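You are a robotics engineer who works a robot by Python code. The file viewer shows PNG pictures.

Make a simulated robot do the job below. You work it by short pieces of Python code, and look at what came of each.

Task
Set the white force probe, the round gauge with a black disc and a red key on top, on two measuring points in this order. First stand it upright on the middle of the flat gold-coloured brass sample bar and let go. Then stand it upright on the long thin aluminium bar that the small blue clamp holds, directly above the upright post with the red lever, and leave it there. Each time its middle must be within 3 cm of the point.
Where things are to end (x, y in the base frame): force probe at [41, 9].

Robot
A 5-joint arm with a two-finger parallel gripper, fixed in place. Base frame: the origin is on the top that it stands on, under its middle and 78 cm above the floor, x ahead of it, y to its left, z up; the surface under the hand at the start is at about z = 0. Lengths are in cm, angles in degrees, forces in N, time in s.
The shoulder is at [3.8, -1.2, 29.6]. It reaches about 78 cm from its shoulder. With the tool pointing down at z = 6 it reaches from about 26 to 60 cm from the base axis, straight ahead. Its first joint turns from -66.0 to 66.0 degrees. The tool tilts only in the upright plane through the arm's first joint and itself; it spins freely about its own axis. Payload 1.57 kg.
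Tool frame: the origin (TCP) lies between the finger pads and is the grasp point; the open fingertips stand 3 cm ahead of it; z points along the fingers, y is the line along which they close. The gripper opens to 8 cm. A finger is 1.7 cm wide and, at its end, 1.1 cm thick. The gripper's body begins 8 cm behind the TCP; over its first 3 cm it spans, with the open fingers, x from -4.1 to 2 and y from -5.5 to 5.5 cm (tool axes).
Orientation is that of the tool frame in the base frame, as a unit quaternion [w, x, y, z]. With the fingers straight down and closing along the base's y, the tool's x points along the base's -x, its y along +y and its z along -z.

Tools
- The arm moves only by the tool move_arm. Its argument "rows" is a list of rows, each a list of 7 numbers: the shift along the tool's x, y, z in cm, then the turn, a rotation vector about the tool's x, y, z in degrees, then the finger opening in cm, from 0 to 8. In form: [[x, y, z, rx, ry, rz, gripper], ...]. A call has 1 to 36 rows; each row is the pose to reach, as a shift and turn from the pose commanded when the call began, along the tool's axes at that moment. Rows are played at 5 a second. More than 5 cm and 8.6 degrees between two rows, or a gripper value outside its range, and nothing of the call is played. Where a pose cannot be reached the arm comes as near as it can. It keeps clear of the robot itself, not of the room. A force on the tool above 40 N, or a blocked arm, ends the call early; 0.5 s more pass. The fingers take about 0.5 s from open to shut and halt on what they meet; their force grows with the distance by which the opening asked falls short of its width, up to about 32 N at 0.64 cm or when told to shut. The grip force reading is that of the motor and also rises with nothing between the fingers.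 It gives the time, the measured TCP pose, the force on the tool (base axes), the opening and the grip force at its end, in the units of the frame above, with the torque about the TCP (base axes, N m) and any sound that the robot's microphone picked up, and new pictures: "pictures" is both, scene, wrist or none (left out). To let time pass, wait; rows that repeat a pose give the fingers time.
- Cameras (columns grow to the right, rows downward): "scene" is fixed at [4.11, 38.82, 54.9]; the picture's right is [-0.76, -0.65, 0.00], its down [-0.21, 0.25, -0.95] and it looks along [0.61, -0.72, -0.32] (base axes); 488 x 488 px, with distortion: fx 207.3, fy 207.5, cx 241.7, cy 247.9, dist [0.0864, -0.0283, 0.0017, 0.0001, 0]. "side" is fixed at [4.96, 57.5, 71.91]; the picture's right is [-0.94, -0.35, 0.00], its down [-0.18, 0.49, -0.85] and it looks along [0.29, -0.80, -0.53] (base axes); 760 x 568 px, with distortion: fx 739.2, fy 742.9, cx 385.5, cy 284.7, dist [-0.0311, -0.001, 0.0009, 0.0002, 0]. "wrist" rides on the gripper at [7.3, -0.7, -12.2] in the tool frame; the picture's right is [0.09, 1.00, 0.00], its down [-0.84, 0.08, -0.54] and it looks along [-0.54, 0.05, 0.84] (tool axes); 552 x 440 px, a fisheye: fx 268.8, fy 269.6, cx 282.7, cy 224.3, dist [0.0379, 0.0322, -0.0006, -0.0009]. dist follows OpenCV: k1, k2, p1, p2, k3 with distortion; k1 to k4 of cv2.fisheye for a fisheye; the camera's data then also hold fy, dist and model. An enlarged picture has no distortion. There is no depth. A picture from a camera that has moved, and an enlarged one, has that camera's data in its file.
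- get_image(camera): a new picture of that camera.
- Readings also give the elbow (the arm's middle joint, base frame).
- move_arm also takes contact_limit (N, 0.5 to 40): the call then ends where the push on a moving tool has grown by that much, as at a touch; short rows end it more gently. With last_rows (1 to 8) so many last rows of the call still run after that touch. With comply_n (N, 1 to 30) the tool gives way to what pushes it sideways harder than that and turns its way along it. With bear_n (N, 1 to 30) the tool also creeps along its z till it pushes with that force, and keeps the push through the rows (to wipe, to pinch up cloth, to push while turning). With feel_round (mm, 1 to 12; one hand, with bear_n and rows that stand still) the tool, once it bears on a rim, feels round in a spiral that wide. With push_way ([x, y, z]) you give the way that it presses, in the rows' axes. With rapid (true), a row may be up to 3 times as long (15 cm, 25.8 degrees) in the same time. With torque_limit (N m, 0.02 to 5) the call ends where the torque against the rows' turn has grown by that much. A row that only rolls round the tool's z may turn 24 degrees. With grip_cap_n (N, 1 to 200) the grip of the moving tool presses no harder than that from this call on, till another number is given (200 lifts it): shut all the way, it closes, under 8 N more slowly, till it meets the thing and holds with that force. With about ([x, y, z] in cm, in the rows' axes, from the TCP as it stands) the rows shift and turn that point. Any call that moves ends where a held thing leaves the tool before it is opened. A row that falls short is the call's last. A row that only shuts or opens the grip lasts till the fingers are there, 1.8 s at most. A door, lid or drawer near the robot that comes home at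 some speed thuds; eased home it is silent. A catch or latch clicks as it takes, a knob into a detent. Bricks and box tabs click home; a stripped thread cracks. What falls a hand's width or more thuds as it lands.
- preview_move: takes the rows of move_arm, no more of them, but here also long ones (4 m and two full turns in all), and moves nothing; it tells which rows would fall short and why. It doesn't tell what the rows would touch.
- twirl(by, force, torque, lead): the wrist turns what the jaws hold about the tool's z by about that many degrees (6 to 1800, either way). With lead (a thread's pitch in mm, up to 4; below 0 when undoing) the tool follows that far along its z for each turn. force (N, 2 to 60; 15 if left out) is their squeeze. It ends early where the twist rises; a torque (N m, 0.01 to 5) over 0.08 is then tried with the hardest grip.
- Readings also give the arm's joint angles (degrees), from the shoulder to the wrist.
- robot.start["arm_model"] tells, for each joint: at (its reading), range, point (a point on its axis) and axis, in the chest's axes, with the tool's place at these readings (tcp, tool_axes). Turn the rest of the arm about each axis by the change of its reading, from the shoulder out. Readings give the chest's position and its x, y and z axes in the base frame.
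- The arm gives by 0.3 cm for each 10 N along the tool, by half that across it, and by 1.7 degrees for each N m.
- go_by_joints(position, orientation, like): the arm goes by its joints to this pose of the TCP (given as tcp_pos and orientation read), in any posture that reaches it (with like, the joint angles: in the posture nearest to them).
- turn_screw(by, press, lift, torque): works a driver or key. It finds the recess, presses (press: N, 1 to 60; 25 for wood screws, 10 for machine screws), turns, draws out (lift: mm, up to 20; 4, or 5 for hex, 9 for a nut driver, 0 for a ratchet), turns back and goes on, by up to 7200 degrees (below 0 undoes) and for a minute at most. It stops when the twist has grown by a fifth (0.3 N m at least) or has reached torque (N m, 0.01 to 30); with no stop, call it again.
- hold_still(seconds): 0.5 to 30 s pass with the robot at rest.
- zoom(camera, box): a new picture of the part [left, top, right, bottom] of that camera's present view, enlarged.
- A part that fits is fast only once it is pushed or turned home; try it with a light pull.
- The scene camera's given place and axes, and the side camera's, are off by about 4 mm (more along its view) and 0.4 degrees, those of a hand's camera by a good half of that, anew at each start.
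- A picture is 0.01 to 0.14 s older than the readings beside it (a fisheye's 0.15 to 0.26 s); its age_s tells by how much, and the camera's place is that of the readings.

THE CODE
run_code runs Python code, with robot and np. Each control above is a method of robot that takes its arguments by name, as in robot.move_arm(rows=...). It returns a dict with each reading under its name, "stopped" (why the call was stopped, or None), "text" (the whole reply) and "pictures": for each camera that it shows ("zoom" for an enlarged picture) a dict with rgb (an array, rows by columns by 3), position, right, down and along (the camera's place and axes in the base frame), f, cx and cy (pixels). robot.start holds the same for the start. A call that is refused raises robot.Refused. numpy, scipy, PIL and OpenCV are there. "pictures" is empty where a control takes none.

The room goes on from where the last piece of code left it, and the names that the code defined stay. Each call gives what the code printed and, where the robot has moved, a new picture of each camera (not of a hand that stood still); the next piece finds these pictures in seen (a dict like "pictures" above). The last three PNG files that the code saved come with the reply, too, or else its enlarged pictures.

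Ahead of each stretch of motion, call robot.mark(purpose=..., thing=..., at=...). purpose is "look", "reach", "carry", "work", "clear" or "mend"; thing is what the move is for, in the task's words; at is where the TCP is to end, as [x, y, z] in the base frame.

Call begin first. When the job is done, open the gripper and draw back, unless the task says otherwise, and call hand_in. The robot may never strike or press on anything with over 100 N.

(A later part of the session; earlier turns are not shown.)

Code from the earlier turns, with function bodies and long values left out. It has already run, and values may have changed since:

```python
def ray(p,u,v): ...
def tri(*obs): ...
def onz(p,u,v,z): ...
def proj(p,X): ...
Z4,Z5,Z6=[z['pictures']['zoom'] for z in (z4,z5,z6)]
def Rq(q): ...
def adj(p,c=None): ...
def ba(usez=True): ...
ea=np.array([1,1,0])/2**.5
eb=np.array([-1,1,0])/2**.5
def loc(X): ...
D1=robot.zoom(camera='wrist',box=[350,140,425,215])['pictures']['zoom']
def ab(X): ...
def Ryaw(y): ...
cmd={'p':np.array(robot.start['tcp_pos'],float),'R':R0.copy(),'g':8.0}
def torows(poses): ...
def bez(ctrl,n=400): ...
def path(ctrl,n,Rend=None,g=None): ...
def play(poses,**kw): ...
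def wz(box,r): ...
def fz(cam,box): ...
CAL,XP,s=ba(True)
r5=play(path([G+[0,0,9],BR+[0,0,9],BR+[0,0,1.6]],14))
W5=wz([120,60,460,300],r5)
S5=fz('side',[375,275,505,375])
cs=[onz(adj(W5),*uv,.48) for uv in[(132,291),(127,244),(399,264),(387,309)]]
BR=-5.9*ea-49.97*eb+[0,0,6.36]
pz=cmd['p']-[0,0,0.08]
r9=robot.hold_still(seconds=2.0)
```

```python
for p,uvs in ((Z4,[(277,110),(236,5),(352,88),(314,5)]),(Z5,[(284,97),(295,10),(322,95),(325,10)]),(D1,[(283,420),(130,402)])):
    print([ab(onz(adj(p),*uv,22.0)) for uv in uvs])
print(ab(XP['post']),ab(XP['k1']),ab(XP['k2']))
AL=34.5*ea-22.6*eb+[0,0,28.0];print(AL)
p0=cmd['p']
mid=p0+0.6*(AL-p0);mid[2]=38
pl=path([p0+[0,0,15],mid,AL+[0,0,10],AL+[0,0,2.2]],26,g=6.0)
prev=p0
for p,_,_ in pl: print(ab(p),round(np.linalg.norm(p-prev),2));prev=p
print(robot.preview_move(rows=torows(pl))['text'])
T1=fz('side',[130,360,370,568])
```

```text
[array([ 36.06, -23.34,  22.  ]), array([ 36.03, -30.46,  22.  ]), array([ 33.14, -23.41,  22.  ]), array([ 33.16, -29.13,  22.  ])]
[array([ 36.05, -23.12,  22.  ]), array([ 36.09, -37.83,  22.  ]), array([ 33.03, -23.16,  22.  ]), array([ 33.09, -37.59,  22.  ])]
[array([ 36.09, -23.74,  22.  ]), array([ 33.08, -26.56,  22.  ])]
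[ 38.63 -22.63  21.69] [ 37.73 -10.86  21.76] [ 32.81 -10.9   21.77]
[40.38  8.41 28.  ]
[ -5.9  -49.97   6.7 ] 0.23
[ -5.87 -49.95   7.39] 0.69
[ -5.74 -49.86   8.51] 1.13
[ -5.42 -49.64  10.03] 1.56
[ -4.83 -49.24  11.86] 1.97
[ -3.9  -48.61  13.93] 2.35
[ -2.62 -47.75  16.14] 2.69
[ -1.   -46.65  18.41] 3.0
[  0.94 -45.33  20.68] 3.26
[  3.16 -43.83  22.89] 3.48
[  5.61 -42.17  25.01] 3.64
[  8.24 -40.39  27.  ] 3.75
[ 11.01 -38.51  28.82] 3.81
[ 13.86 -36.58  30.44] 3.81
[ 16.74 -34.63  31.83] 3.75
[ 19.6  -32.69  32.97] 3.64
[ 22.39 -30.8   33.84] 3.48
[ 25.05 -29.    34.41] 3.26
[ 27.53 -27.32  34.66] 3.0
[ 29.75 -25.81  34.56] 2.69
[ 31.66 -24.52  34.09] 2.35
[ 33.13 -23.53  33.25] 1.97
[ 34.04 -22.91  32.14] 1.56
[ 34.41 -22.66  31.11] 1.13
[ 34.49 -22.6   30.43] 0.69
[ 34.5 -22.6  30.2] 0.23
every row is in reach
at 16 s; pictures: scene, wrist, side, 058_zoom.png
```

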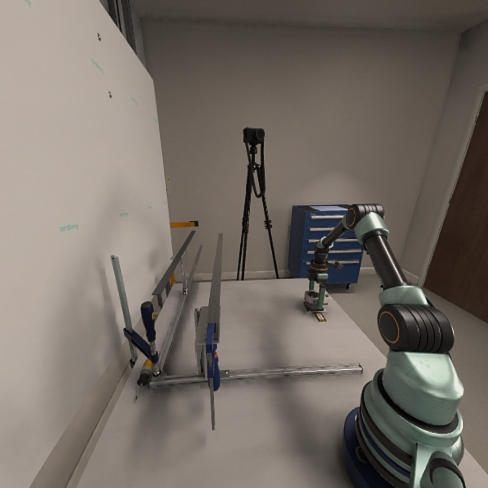

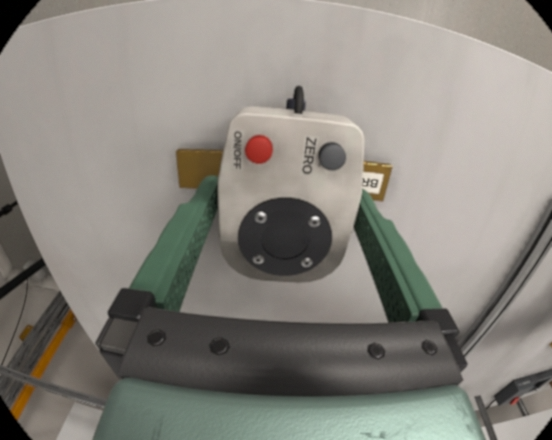

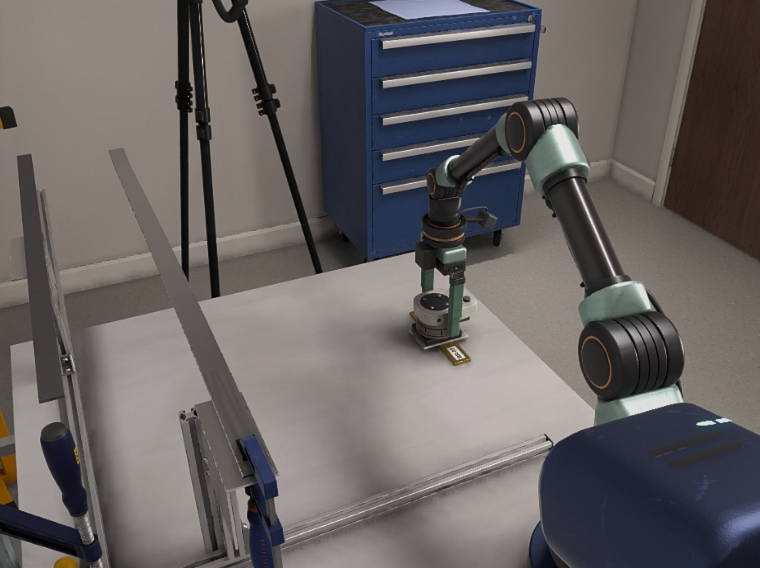

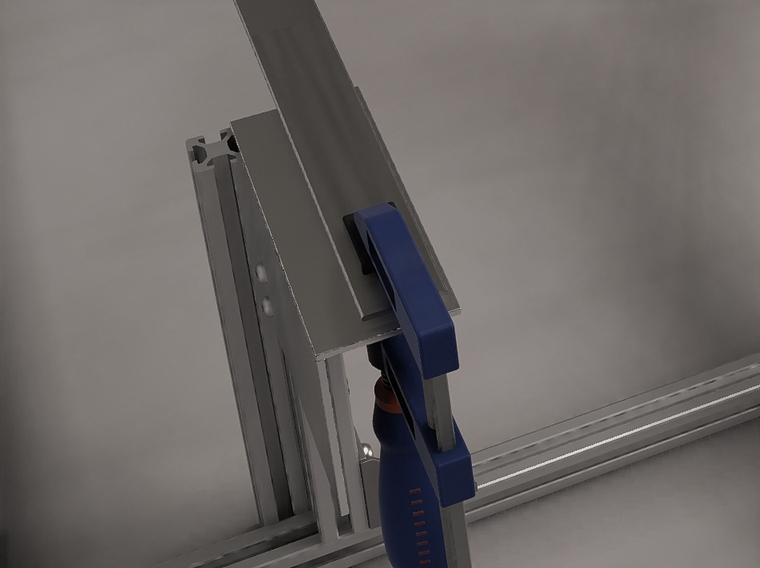

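```python
AL=34.58*ea-22.5*eb+[0,0,28.0]
robot.mark(purpose='reach',thing='white force probe',at=cmd['p'].tolist())
r10=play([(cmd['p'],cmd['R'],6.0)]*2,pictures='none')
assert 6.7<r10['grip_width']<7.1 and r10['finger_force']>20
robot.mark(purpose='carry',thing='white force probe to the aluminium bar above the post with the red lever',at=AL.tolist())
p0=cmd['p'];mid=p0+0.6*(AL-p0);mid[2]=38
r11=play(path([p0+[0,0,15],mid,AL+[0,0,9],AL+[0,0,2.0]],26,Ryaw(45)))
W11=wz([110,50,470,330],r11)
S11=fz('side',[140,330,340,490])
N11=fz('scene',[175,270,255,350])
```

```text
t: 16.9
tcp_pos: [31.09, -39.53, 6.54]
orientation: [-0.001, -0.377, 0.926, 0.001]
wrist_force: [-0.3, 0.5, 0.4]
mean force: [-0.23, 0.09, -0.1]
moment: [0.0, 0.03, 0.02]
grip_width: 6.97
finger_force: 31.2
joint angles: [51.8, 49.1, 0.0, 78.9, 0.0, 52.2, -96.1]
elbow: [15.4, -19.55, 44.47]
joints allow a turn about the tool's z of: [260.0, -70.0]
chest position: [0.11, 0.04, 29.62]
chest axes: [[1.0, 0.0, 0.0], [0.0, 1.0, 0.0], [0.0, 0.0, 1.0]]
t: 22.4
tcp_pos: [40.32, 8.59, 30.14]
orientation: [-0.001, -0.384, 0.923, 0.0]
wrist_force: [-0.6, -0.1, -3.6]
moment: [-0.01, -0.04, 0.01]
grip_width: 6.97
finger_force: 31.4
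joint angles: [-12.1, 10.6, 0.0, 89.3, 0.0, 80.1, -33.1]
elbow: [10.86, 2.66, 54.1]
joints allow a turn about the tool's z of: [200.0, -140.0]
chest position: [0.11, 0.04, 29.62]
chest axes: [[1.0, 0.0, 0.0], [0.0, 1.0, 0.0], [0.0, 0.0, 1.0]]
at 22 s; pictures: scene, wrist, side, 062_zoom.png, 063_zoom.png, 064_zoom.png
```

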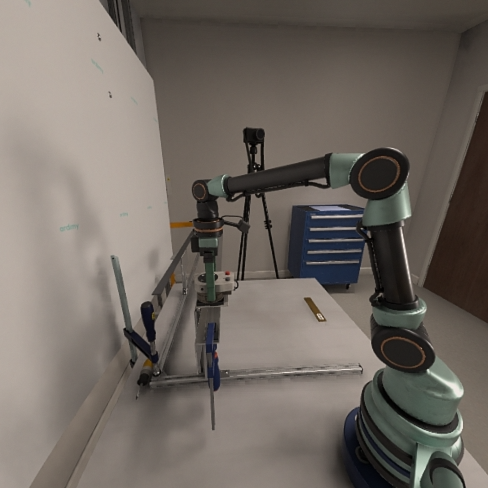

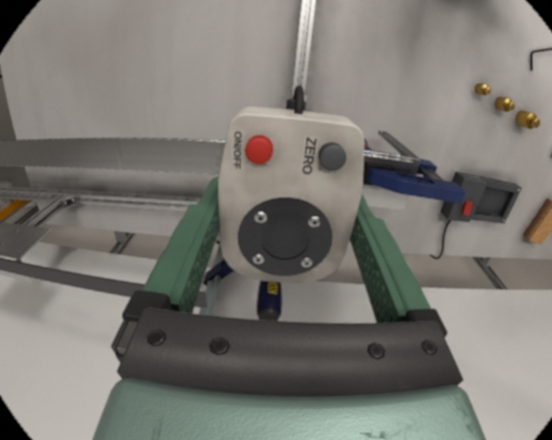

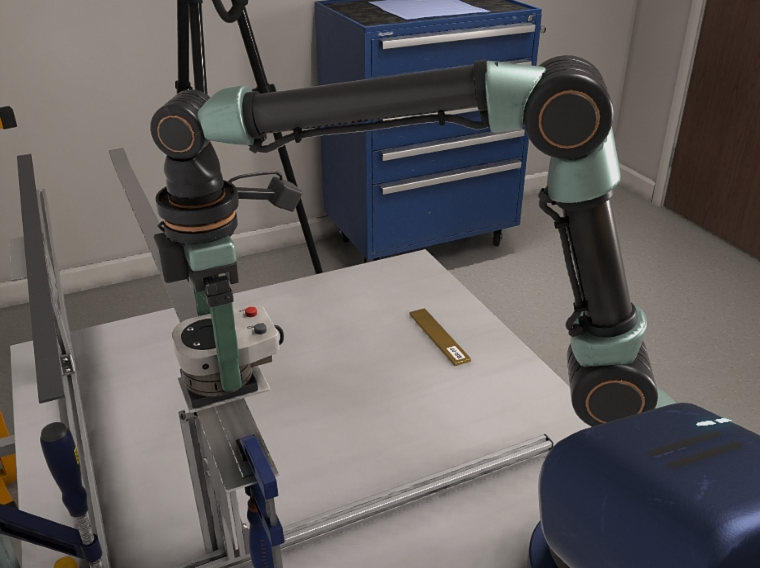

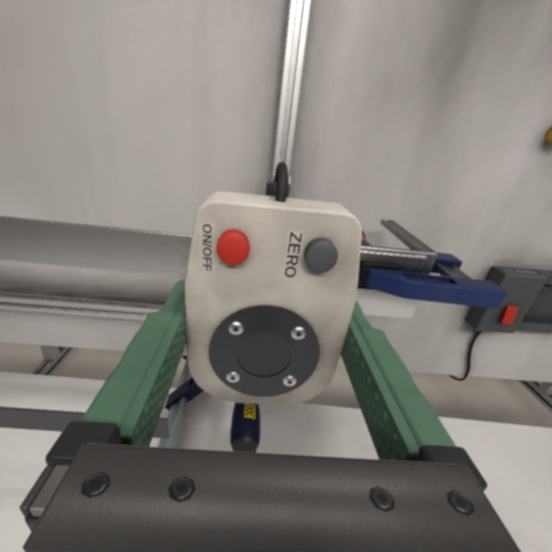

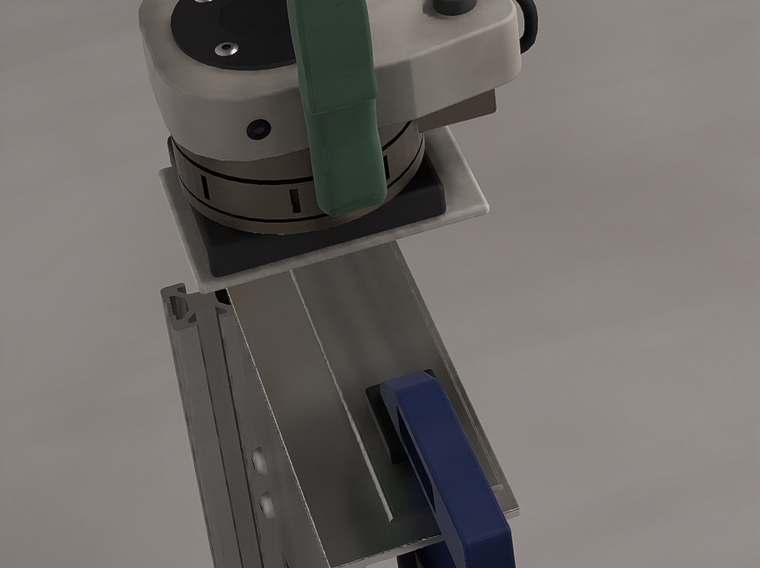

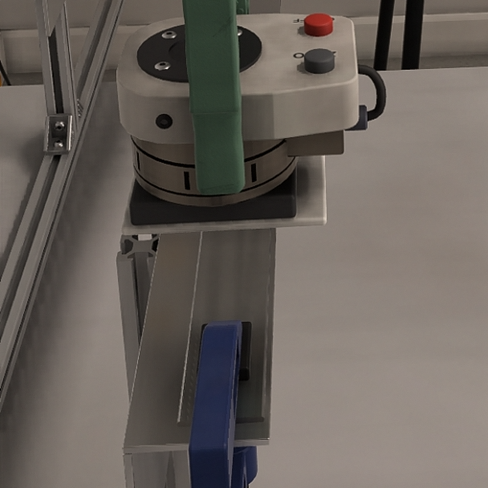

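```python
zf=r11['tcp_pos'][2]-6.0+0.2
print('tcp',ab(r11['tcp_pos']))
print('foot scene',[ab(onz(adj(N11),*uv,zf)) for uv in[(122,229),(326,219)]])
print('foot side',[ab(onz(adj(S11),*uv,zf)) for uv in[(199,287),(490,206),(159,171)]])
print('bar scene',[ab(onz(adj(N11),*uv,22)) for uv in[(200,240),(271,240),(178,421),(264,420)]])
print('bar side',[ab(onz(adj(S11),*uv,22)) for uv in[(293,273),(390,244),(391,518),(501,487)]])
print('bar wrist',[ab(onz(adj(W11),*uv,22)) for uv in[(180,236),(170,281)]])
```

```text
tcp [ 34.58 -22.44  30.14]
foot scene [array([ 38.86, -19.78,  24.34]), array([ 30.69, -19.81,  24.34])]
foot side [array([ 38.79, -19.91,  24.34]), array([ 30.59, -19.88,  24.34]), array([ 38.78, -25.39,  24.34])]
bar scene [array([ 36.07, -22.13,  22.  ]), array([ 33.06, -21.88,  22.  ]), array([ 36.01, -11.65,  22.  ]), array([ 33.03, -11.46,  22.  ])]
bar side [array([ 35.95, -22.17,  22.  ]), array([ 33.08, -22.25,  22.  ]), array([ 35.94, -11.78,  22.  ]), array([ 33.04, -11.63,  22.  ])]
bar wrist [array([ 33.18, -28.03,  22.  ]), array([ 36.35, -28.86,  22.  ])]
at 22 s; pictures: none, as the robot has not moved
```

```python
AL=34.53*ea-22.5*eb+[0,0,28.05]
robot.mark(purpose='carry',thing='white force probe onto the aluminium bar above the post with the red lever',at=AL.tolist())
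zs=[29.8,29.4,28.95,28.6,28.35,28.18,28.04,27.92,27.8,27.68,27.56]
r12=play([(np.array([AL[0],AL[1],z]),cmd['R'],6.0) for z in zs],contact_limit=4)
S12=fz('side',[140,330,340,490])
N12=fz('scene',[175,270,255,350])
```

```text
t: 25.2
tcp_pos: [40.32, 8.54, 28.1]
orientation: [0.0, -0.384, 0.923, 0.001]
wrist_force: [-0.2, 0.3, -1.9]
moment: [0.03, -0.03, 0.04]
grip_width: 6.97
finger_force: 31.4
joint angles: [-12.0, 11.0, 0.0, 92.8, 0.0, 76.2, -33.2]
elbow: [10.97, 2.16, 54.55]
joints allow a turn about the tool's z of: [200.0, -130.0]
chest position: [0.11, 0.04, 29.62]
chest axes: [[1.0, 0.0, 0.0], [0.0, 1.0, 0.0], [0.0, 0.0, 1.0]]
stopped in row 11: the force on the tool changed by as much as was asked; the commanded pose now lies on the row's line, as far along as the tool got
at 25 s; pictures: scene, wrist, side, 067_zoom.png, 068_zoom.png
```

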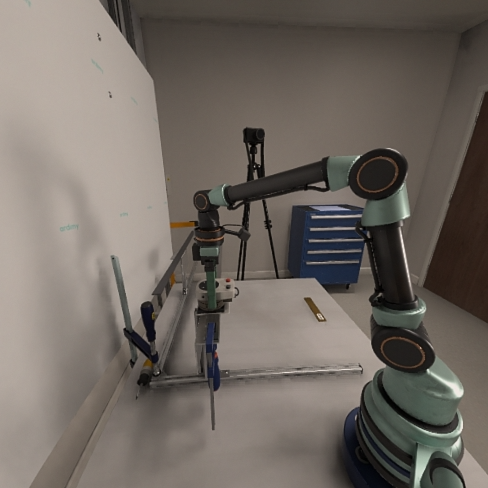

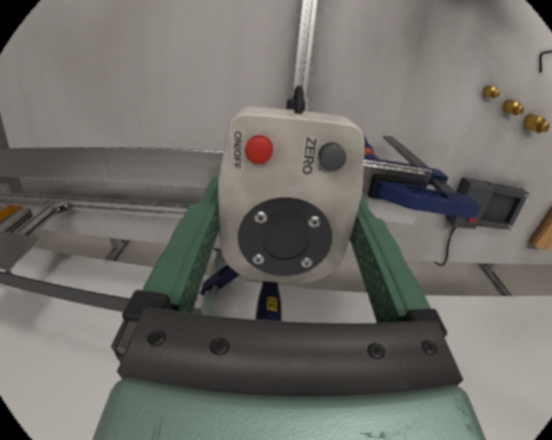

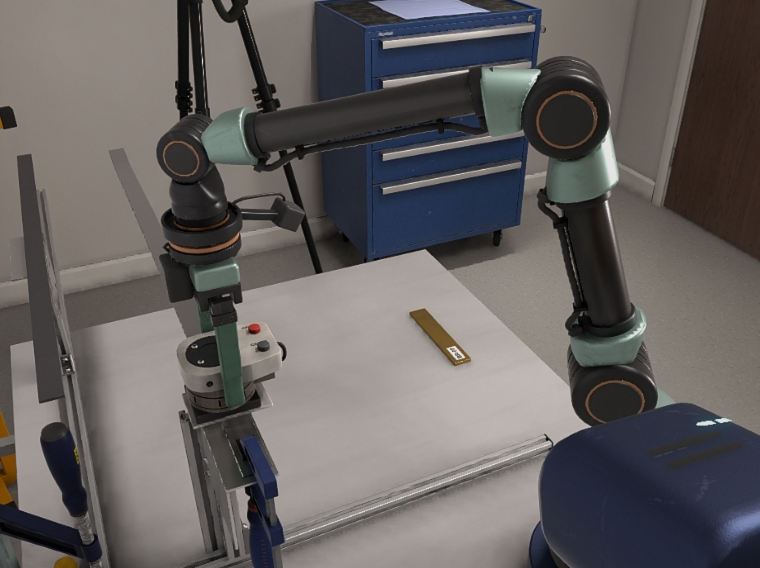

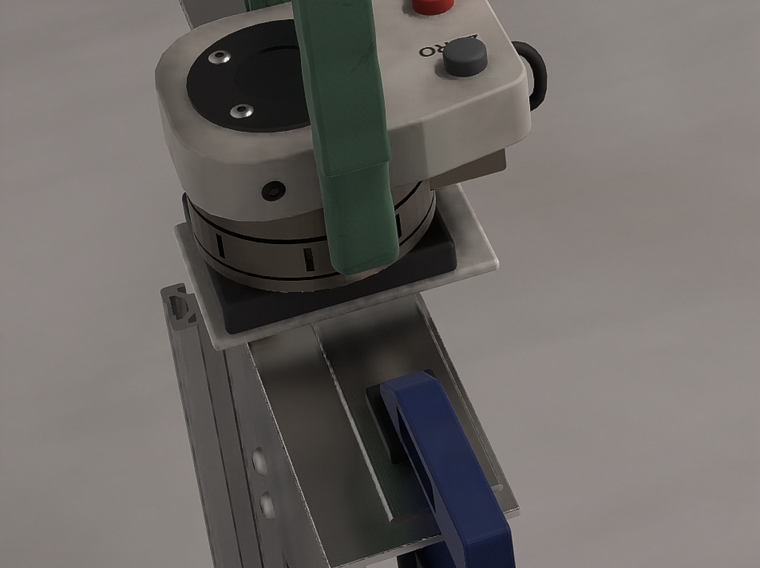

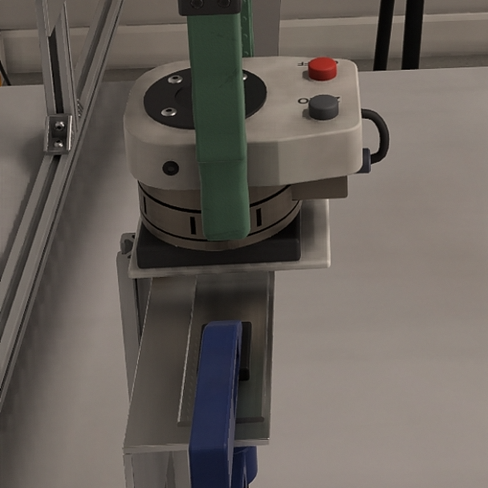

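```python
cmd['p']=np.array([AL[0],AL[1],28.1])
pz=cmd['p']-[0,0,0.06]
UP=pz+[0,0,15]
robot.mark(purpose='clear',thing='white force probe on the aluminium bar',at=UP.tolist())
r13=play([(pz,cmd['R'],6.0),(pz,cmd['R'],8.0)])
W13=wz([170,70,410,300],r13)
S13=fz('side',[140,330,340,490])
N13=fz('scene',[175,270,255,350])
```

```text
t: 26.2
tcp_pos: [40.34, 8.54, 27.85]
orientation: [-0.001, -0.384, 0.923, 0.0]
wrist_force: [-0.9, -0.2, -0.9]
moment: [-0.04, -0.01, 0.0]
grip_width: 8.02
finger_force: 0.0
joint angles: [-12.0, 11.1, 0.0, 93.0, 0.0, 76.0, -33.2]
elbow: [10.97, 2.16, 54.55]
joints allow a turn about the tool's z of: [200.0, -130.0]
chest position: [0.11, 0.04, 29.62]
chest axes: [[1.0, 0.0, 0.0], [0.0, 1.0, 0.0], [0.0, 0.0, 1.0]]
at 26 s; pictures: scene, wrist, side, 071_zoom.png, 072_zoom.png, 073_zoom.png
```

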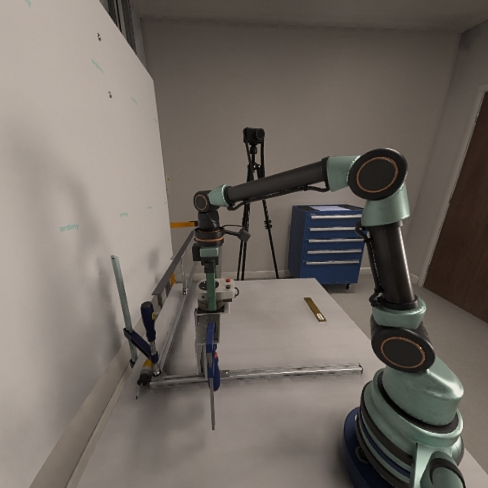

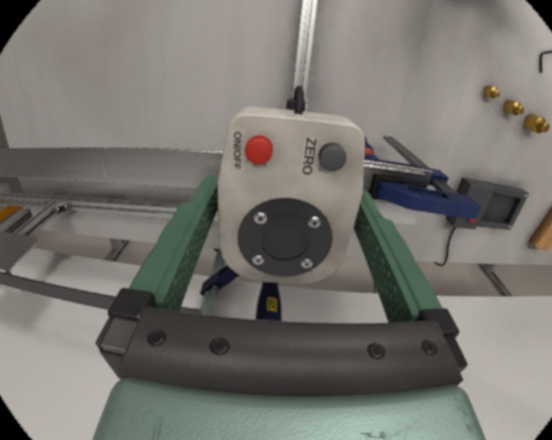

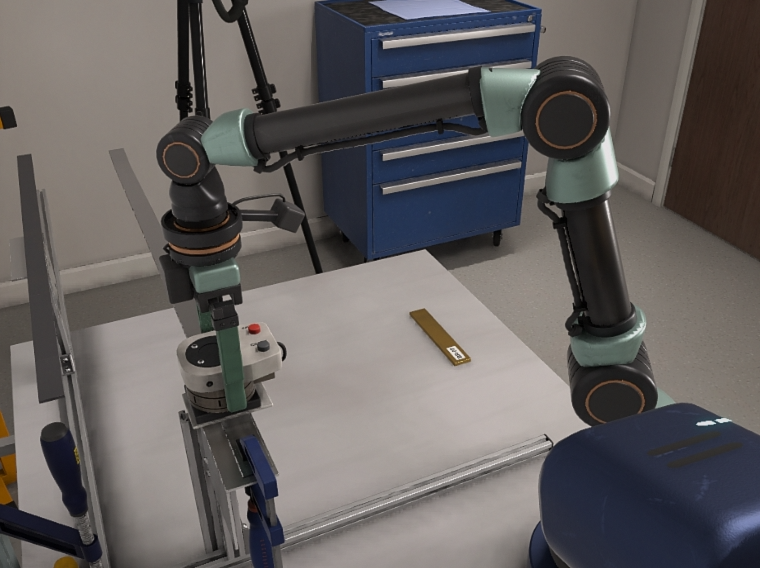

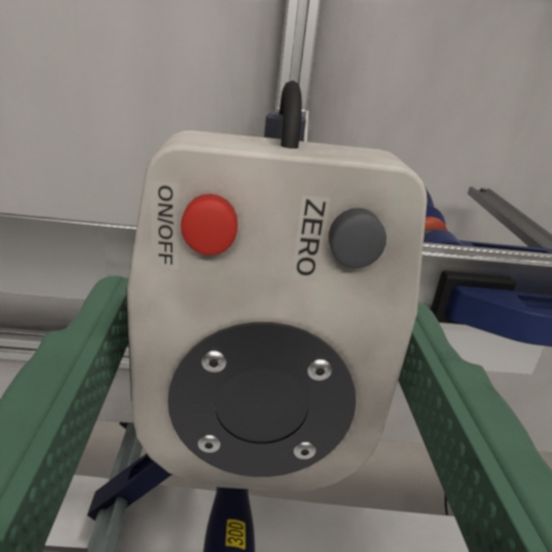

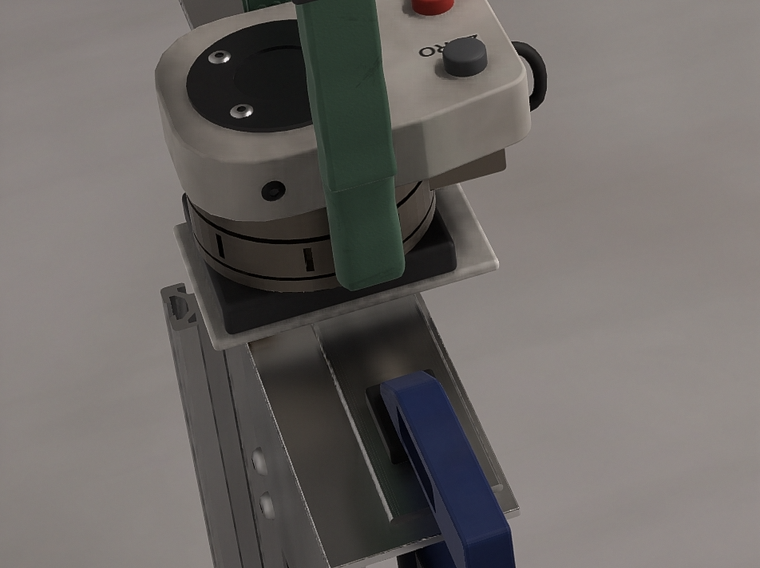

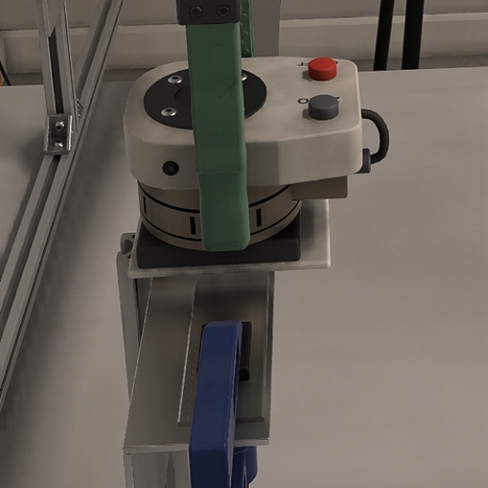

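```python
UP=cmd['p']+[0,0,17]
robot.mark(purpose='clear',thing='white force probe on the aluminium bar',at=UP.tolist())
r14=play(path([UP],12))
W14=wz([200,180,360,320],r14)
S14=fz('side',[150,305,330,465])
N14=fz('scene',[175,265,255,345])
```

```text
t: 29.0
tcp_pos: [40.32, 8.36, 44.88]
orientation: [0.0, -0.384, 0.923, 0.001]
wrist_force: [0.2, 0.1, -0.6]
moment: [0.0, 0.0, 0.02]
grip_width: 8.02
finger_force: 0.1
joint angles: [-11.8, 16.8, 0.0, 52.6, 0.0, 110.6, -33.3]
elbow: [13.64, 2.63, 53.81]
joints allow a turn about the tool's z of: [200.0, -130.0]
chest position: [0.11, 0.04, 29.62]
chest axes: [[1.0, 0.0, 0.0], [0.0, 1.0, 0.0], [0.0, 0.0, 1.0]]
at 29 s; pictures: scene, wrist, side, 076_zoom.png, 077_zoom.png, 078_zoom.png
```

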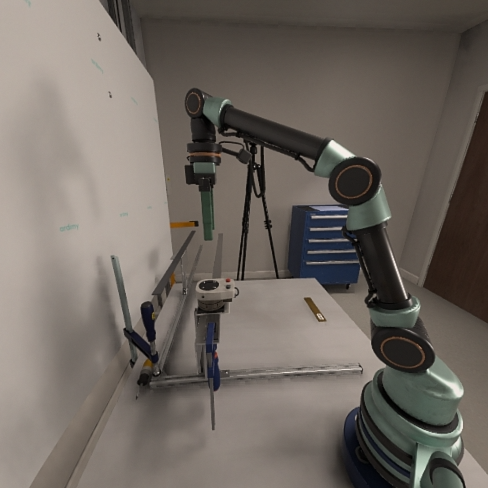

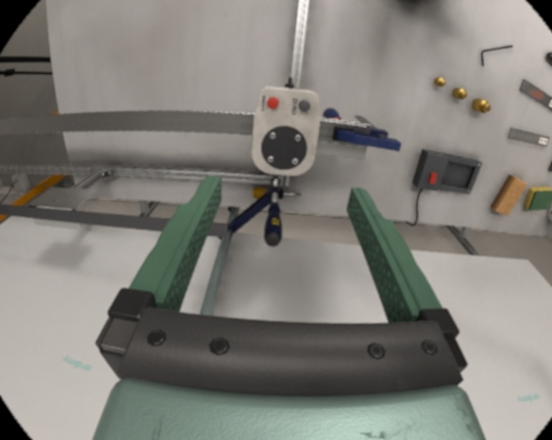

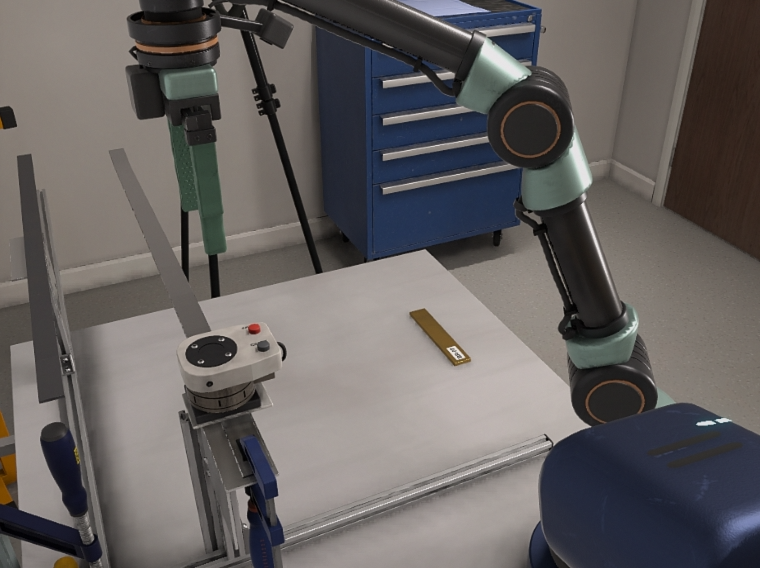

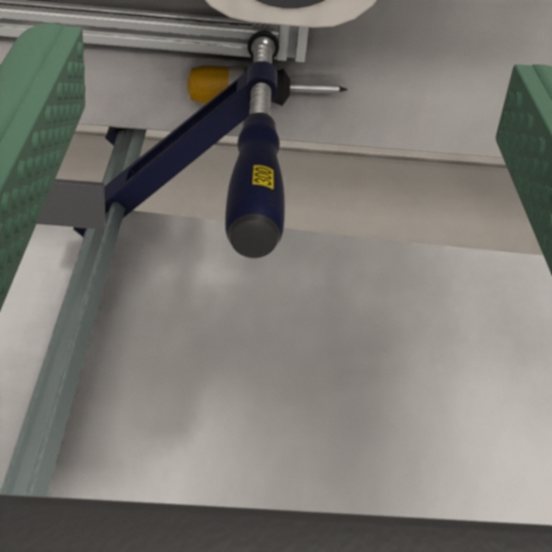

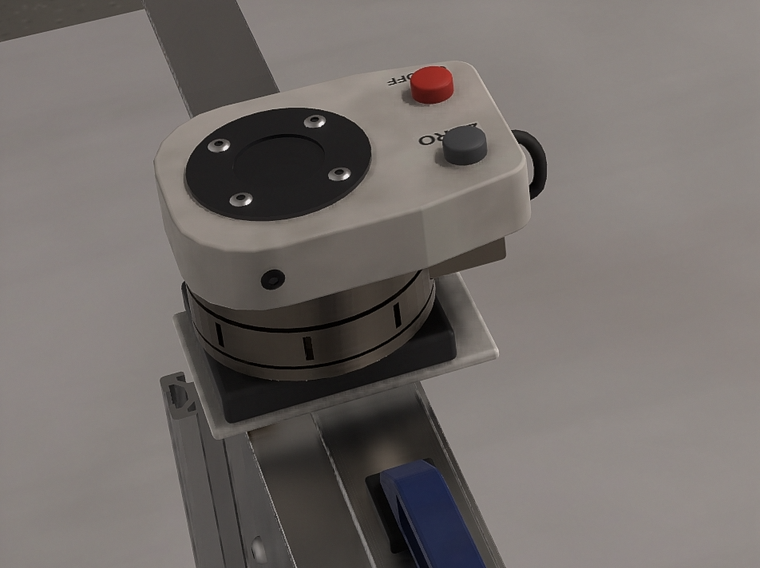

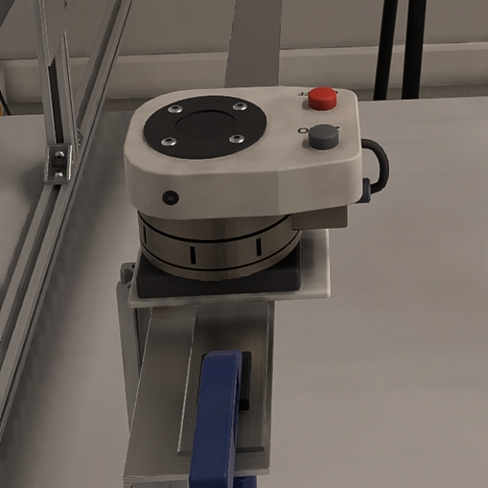

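```python
sc=[tri((adj(S14),*a),(adj(N14),*b))[0] for a,b in [((218,143),(175,106)),((314,119),(240,104)),((339,172),(237,137)),((240,197),(169,140))]]
Cf=np.mean(sc,0);print(sc,Cf)
for a in (0,-0.85,-1.6): print(a,(Cf+a*ea)[:2],np.linalg.norm((Cf+a*ea)[:2]-[41,9]))
```

```text
[array([42.73,  9.34, 29.07]), array([40.89,  7.36, 29.  ]), array([38.98,  9.25, 28.96]), array([40.92, 11.13, 28.94])] [40.88  9.27 28.99]
0 [40.88  9.27] 0.2954657340538846
-0.85 [40.28  8.67] 0.793402653636499
-1.6 [39.75  8.14] 1.519173704692937
at 29 s; pictures: none, as the robot has not moved
```

Request:
hand_in()

```text
Handed in.
```

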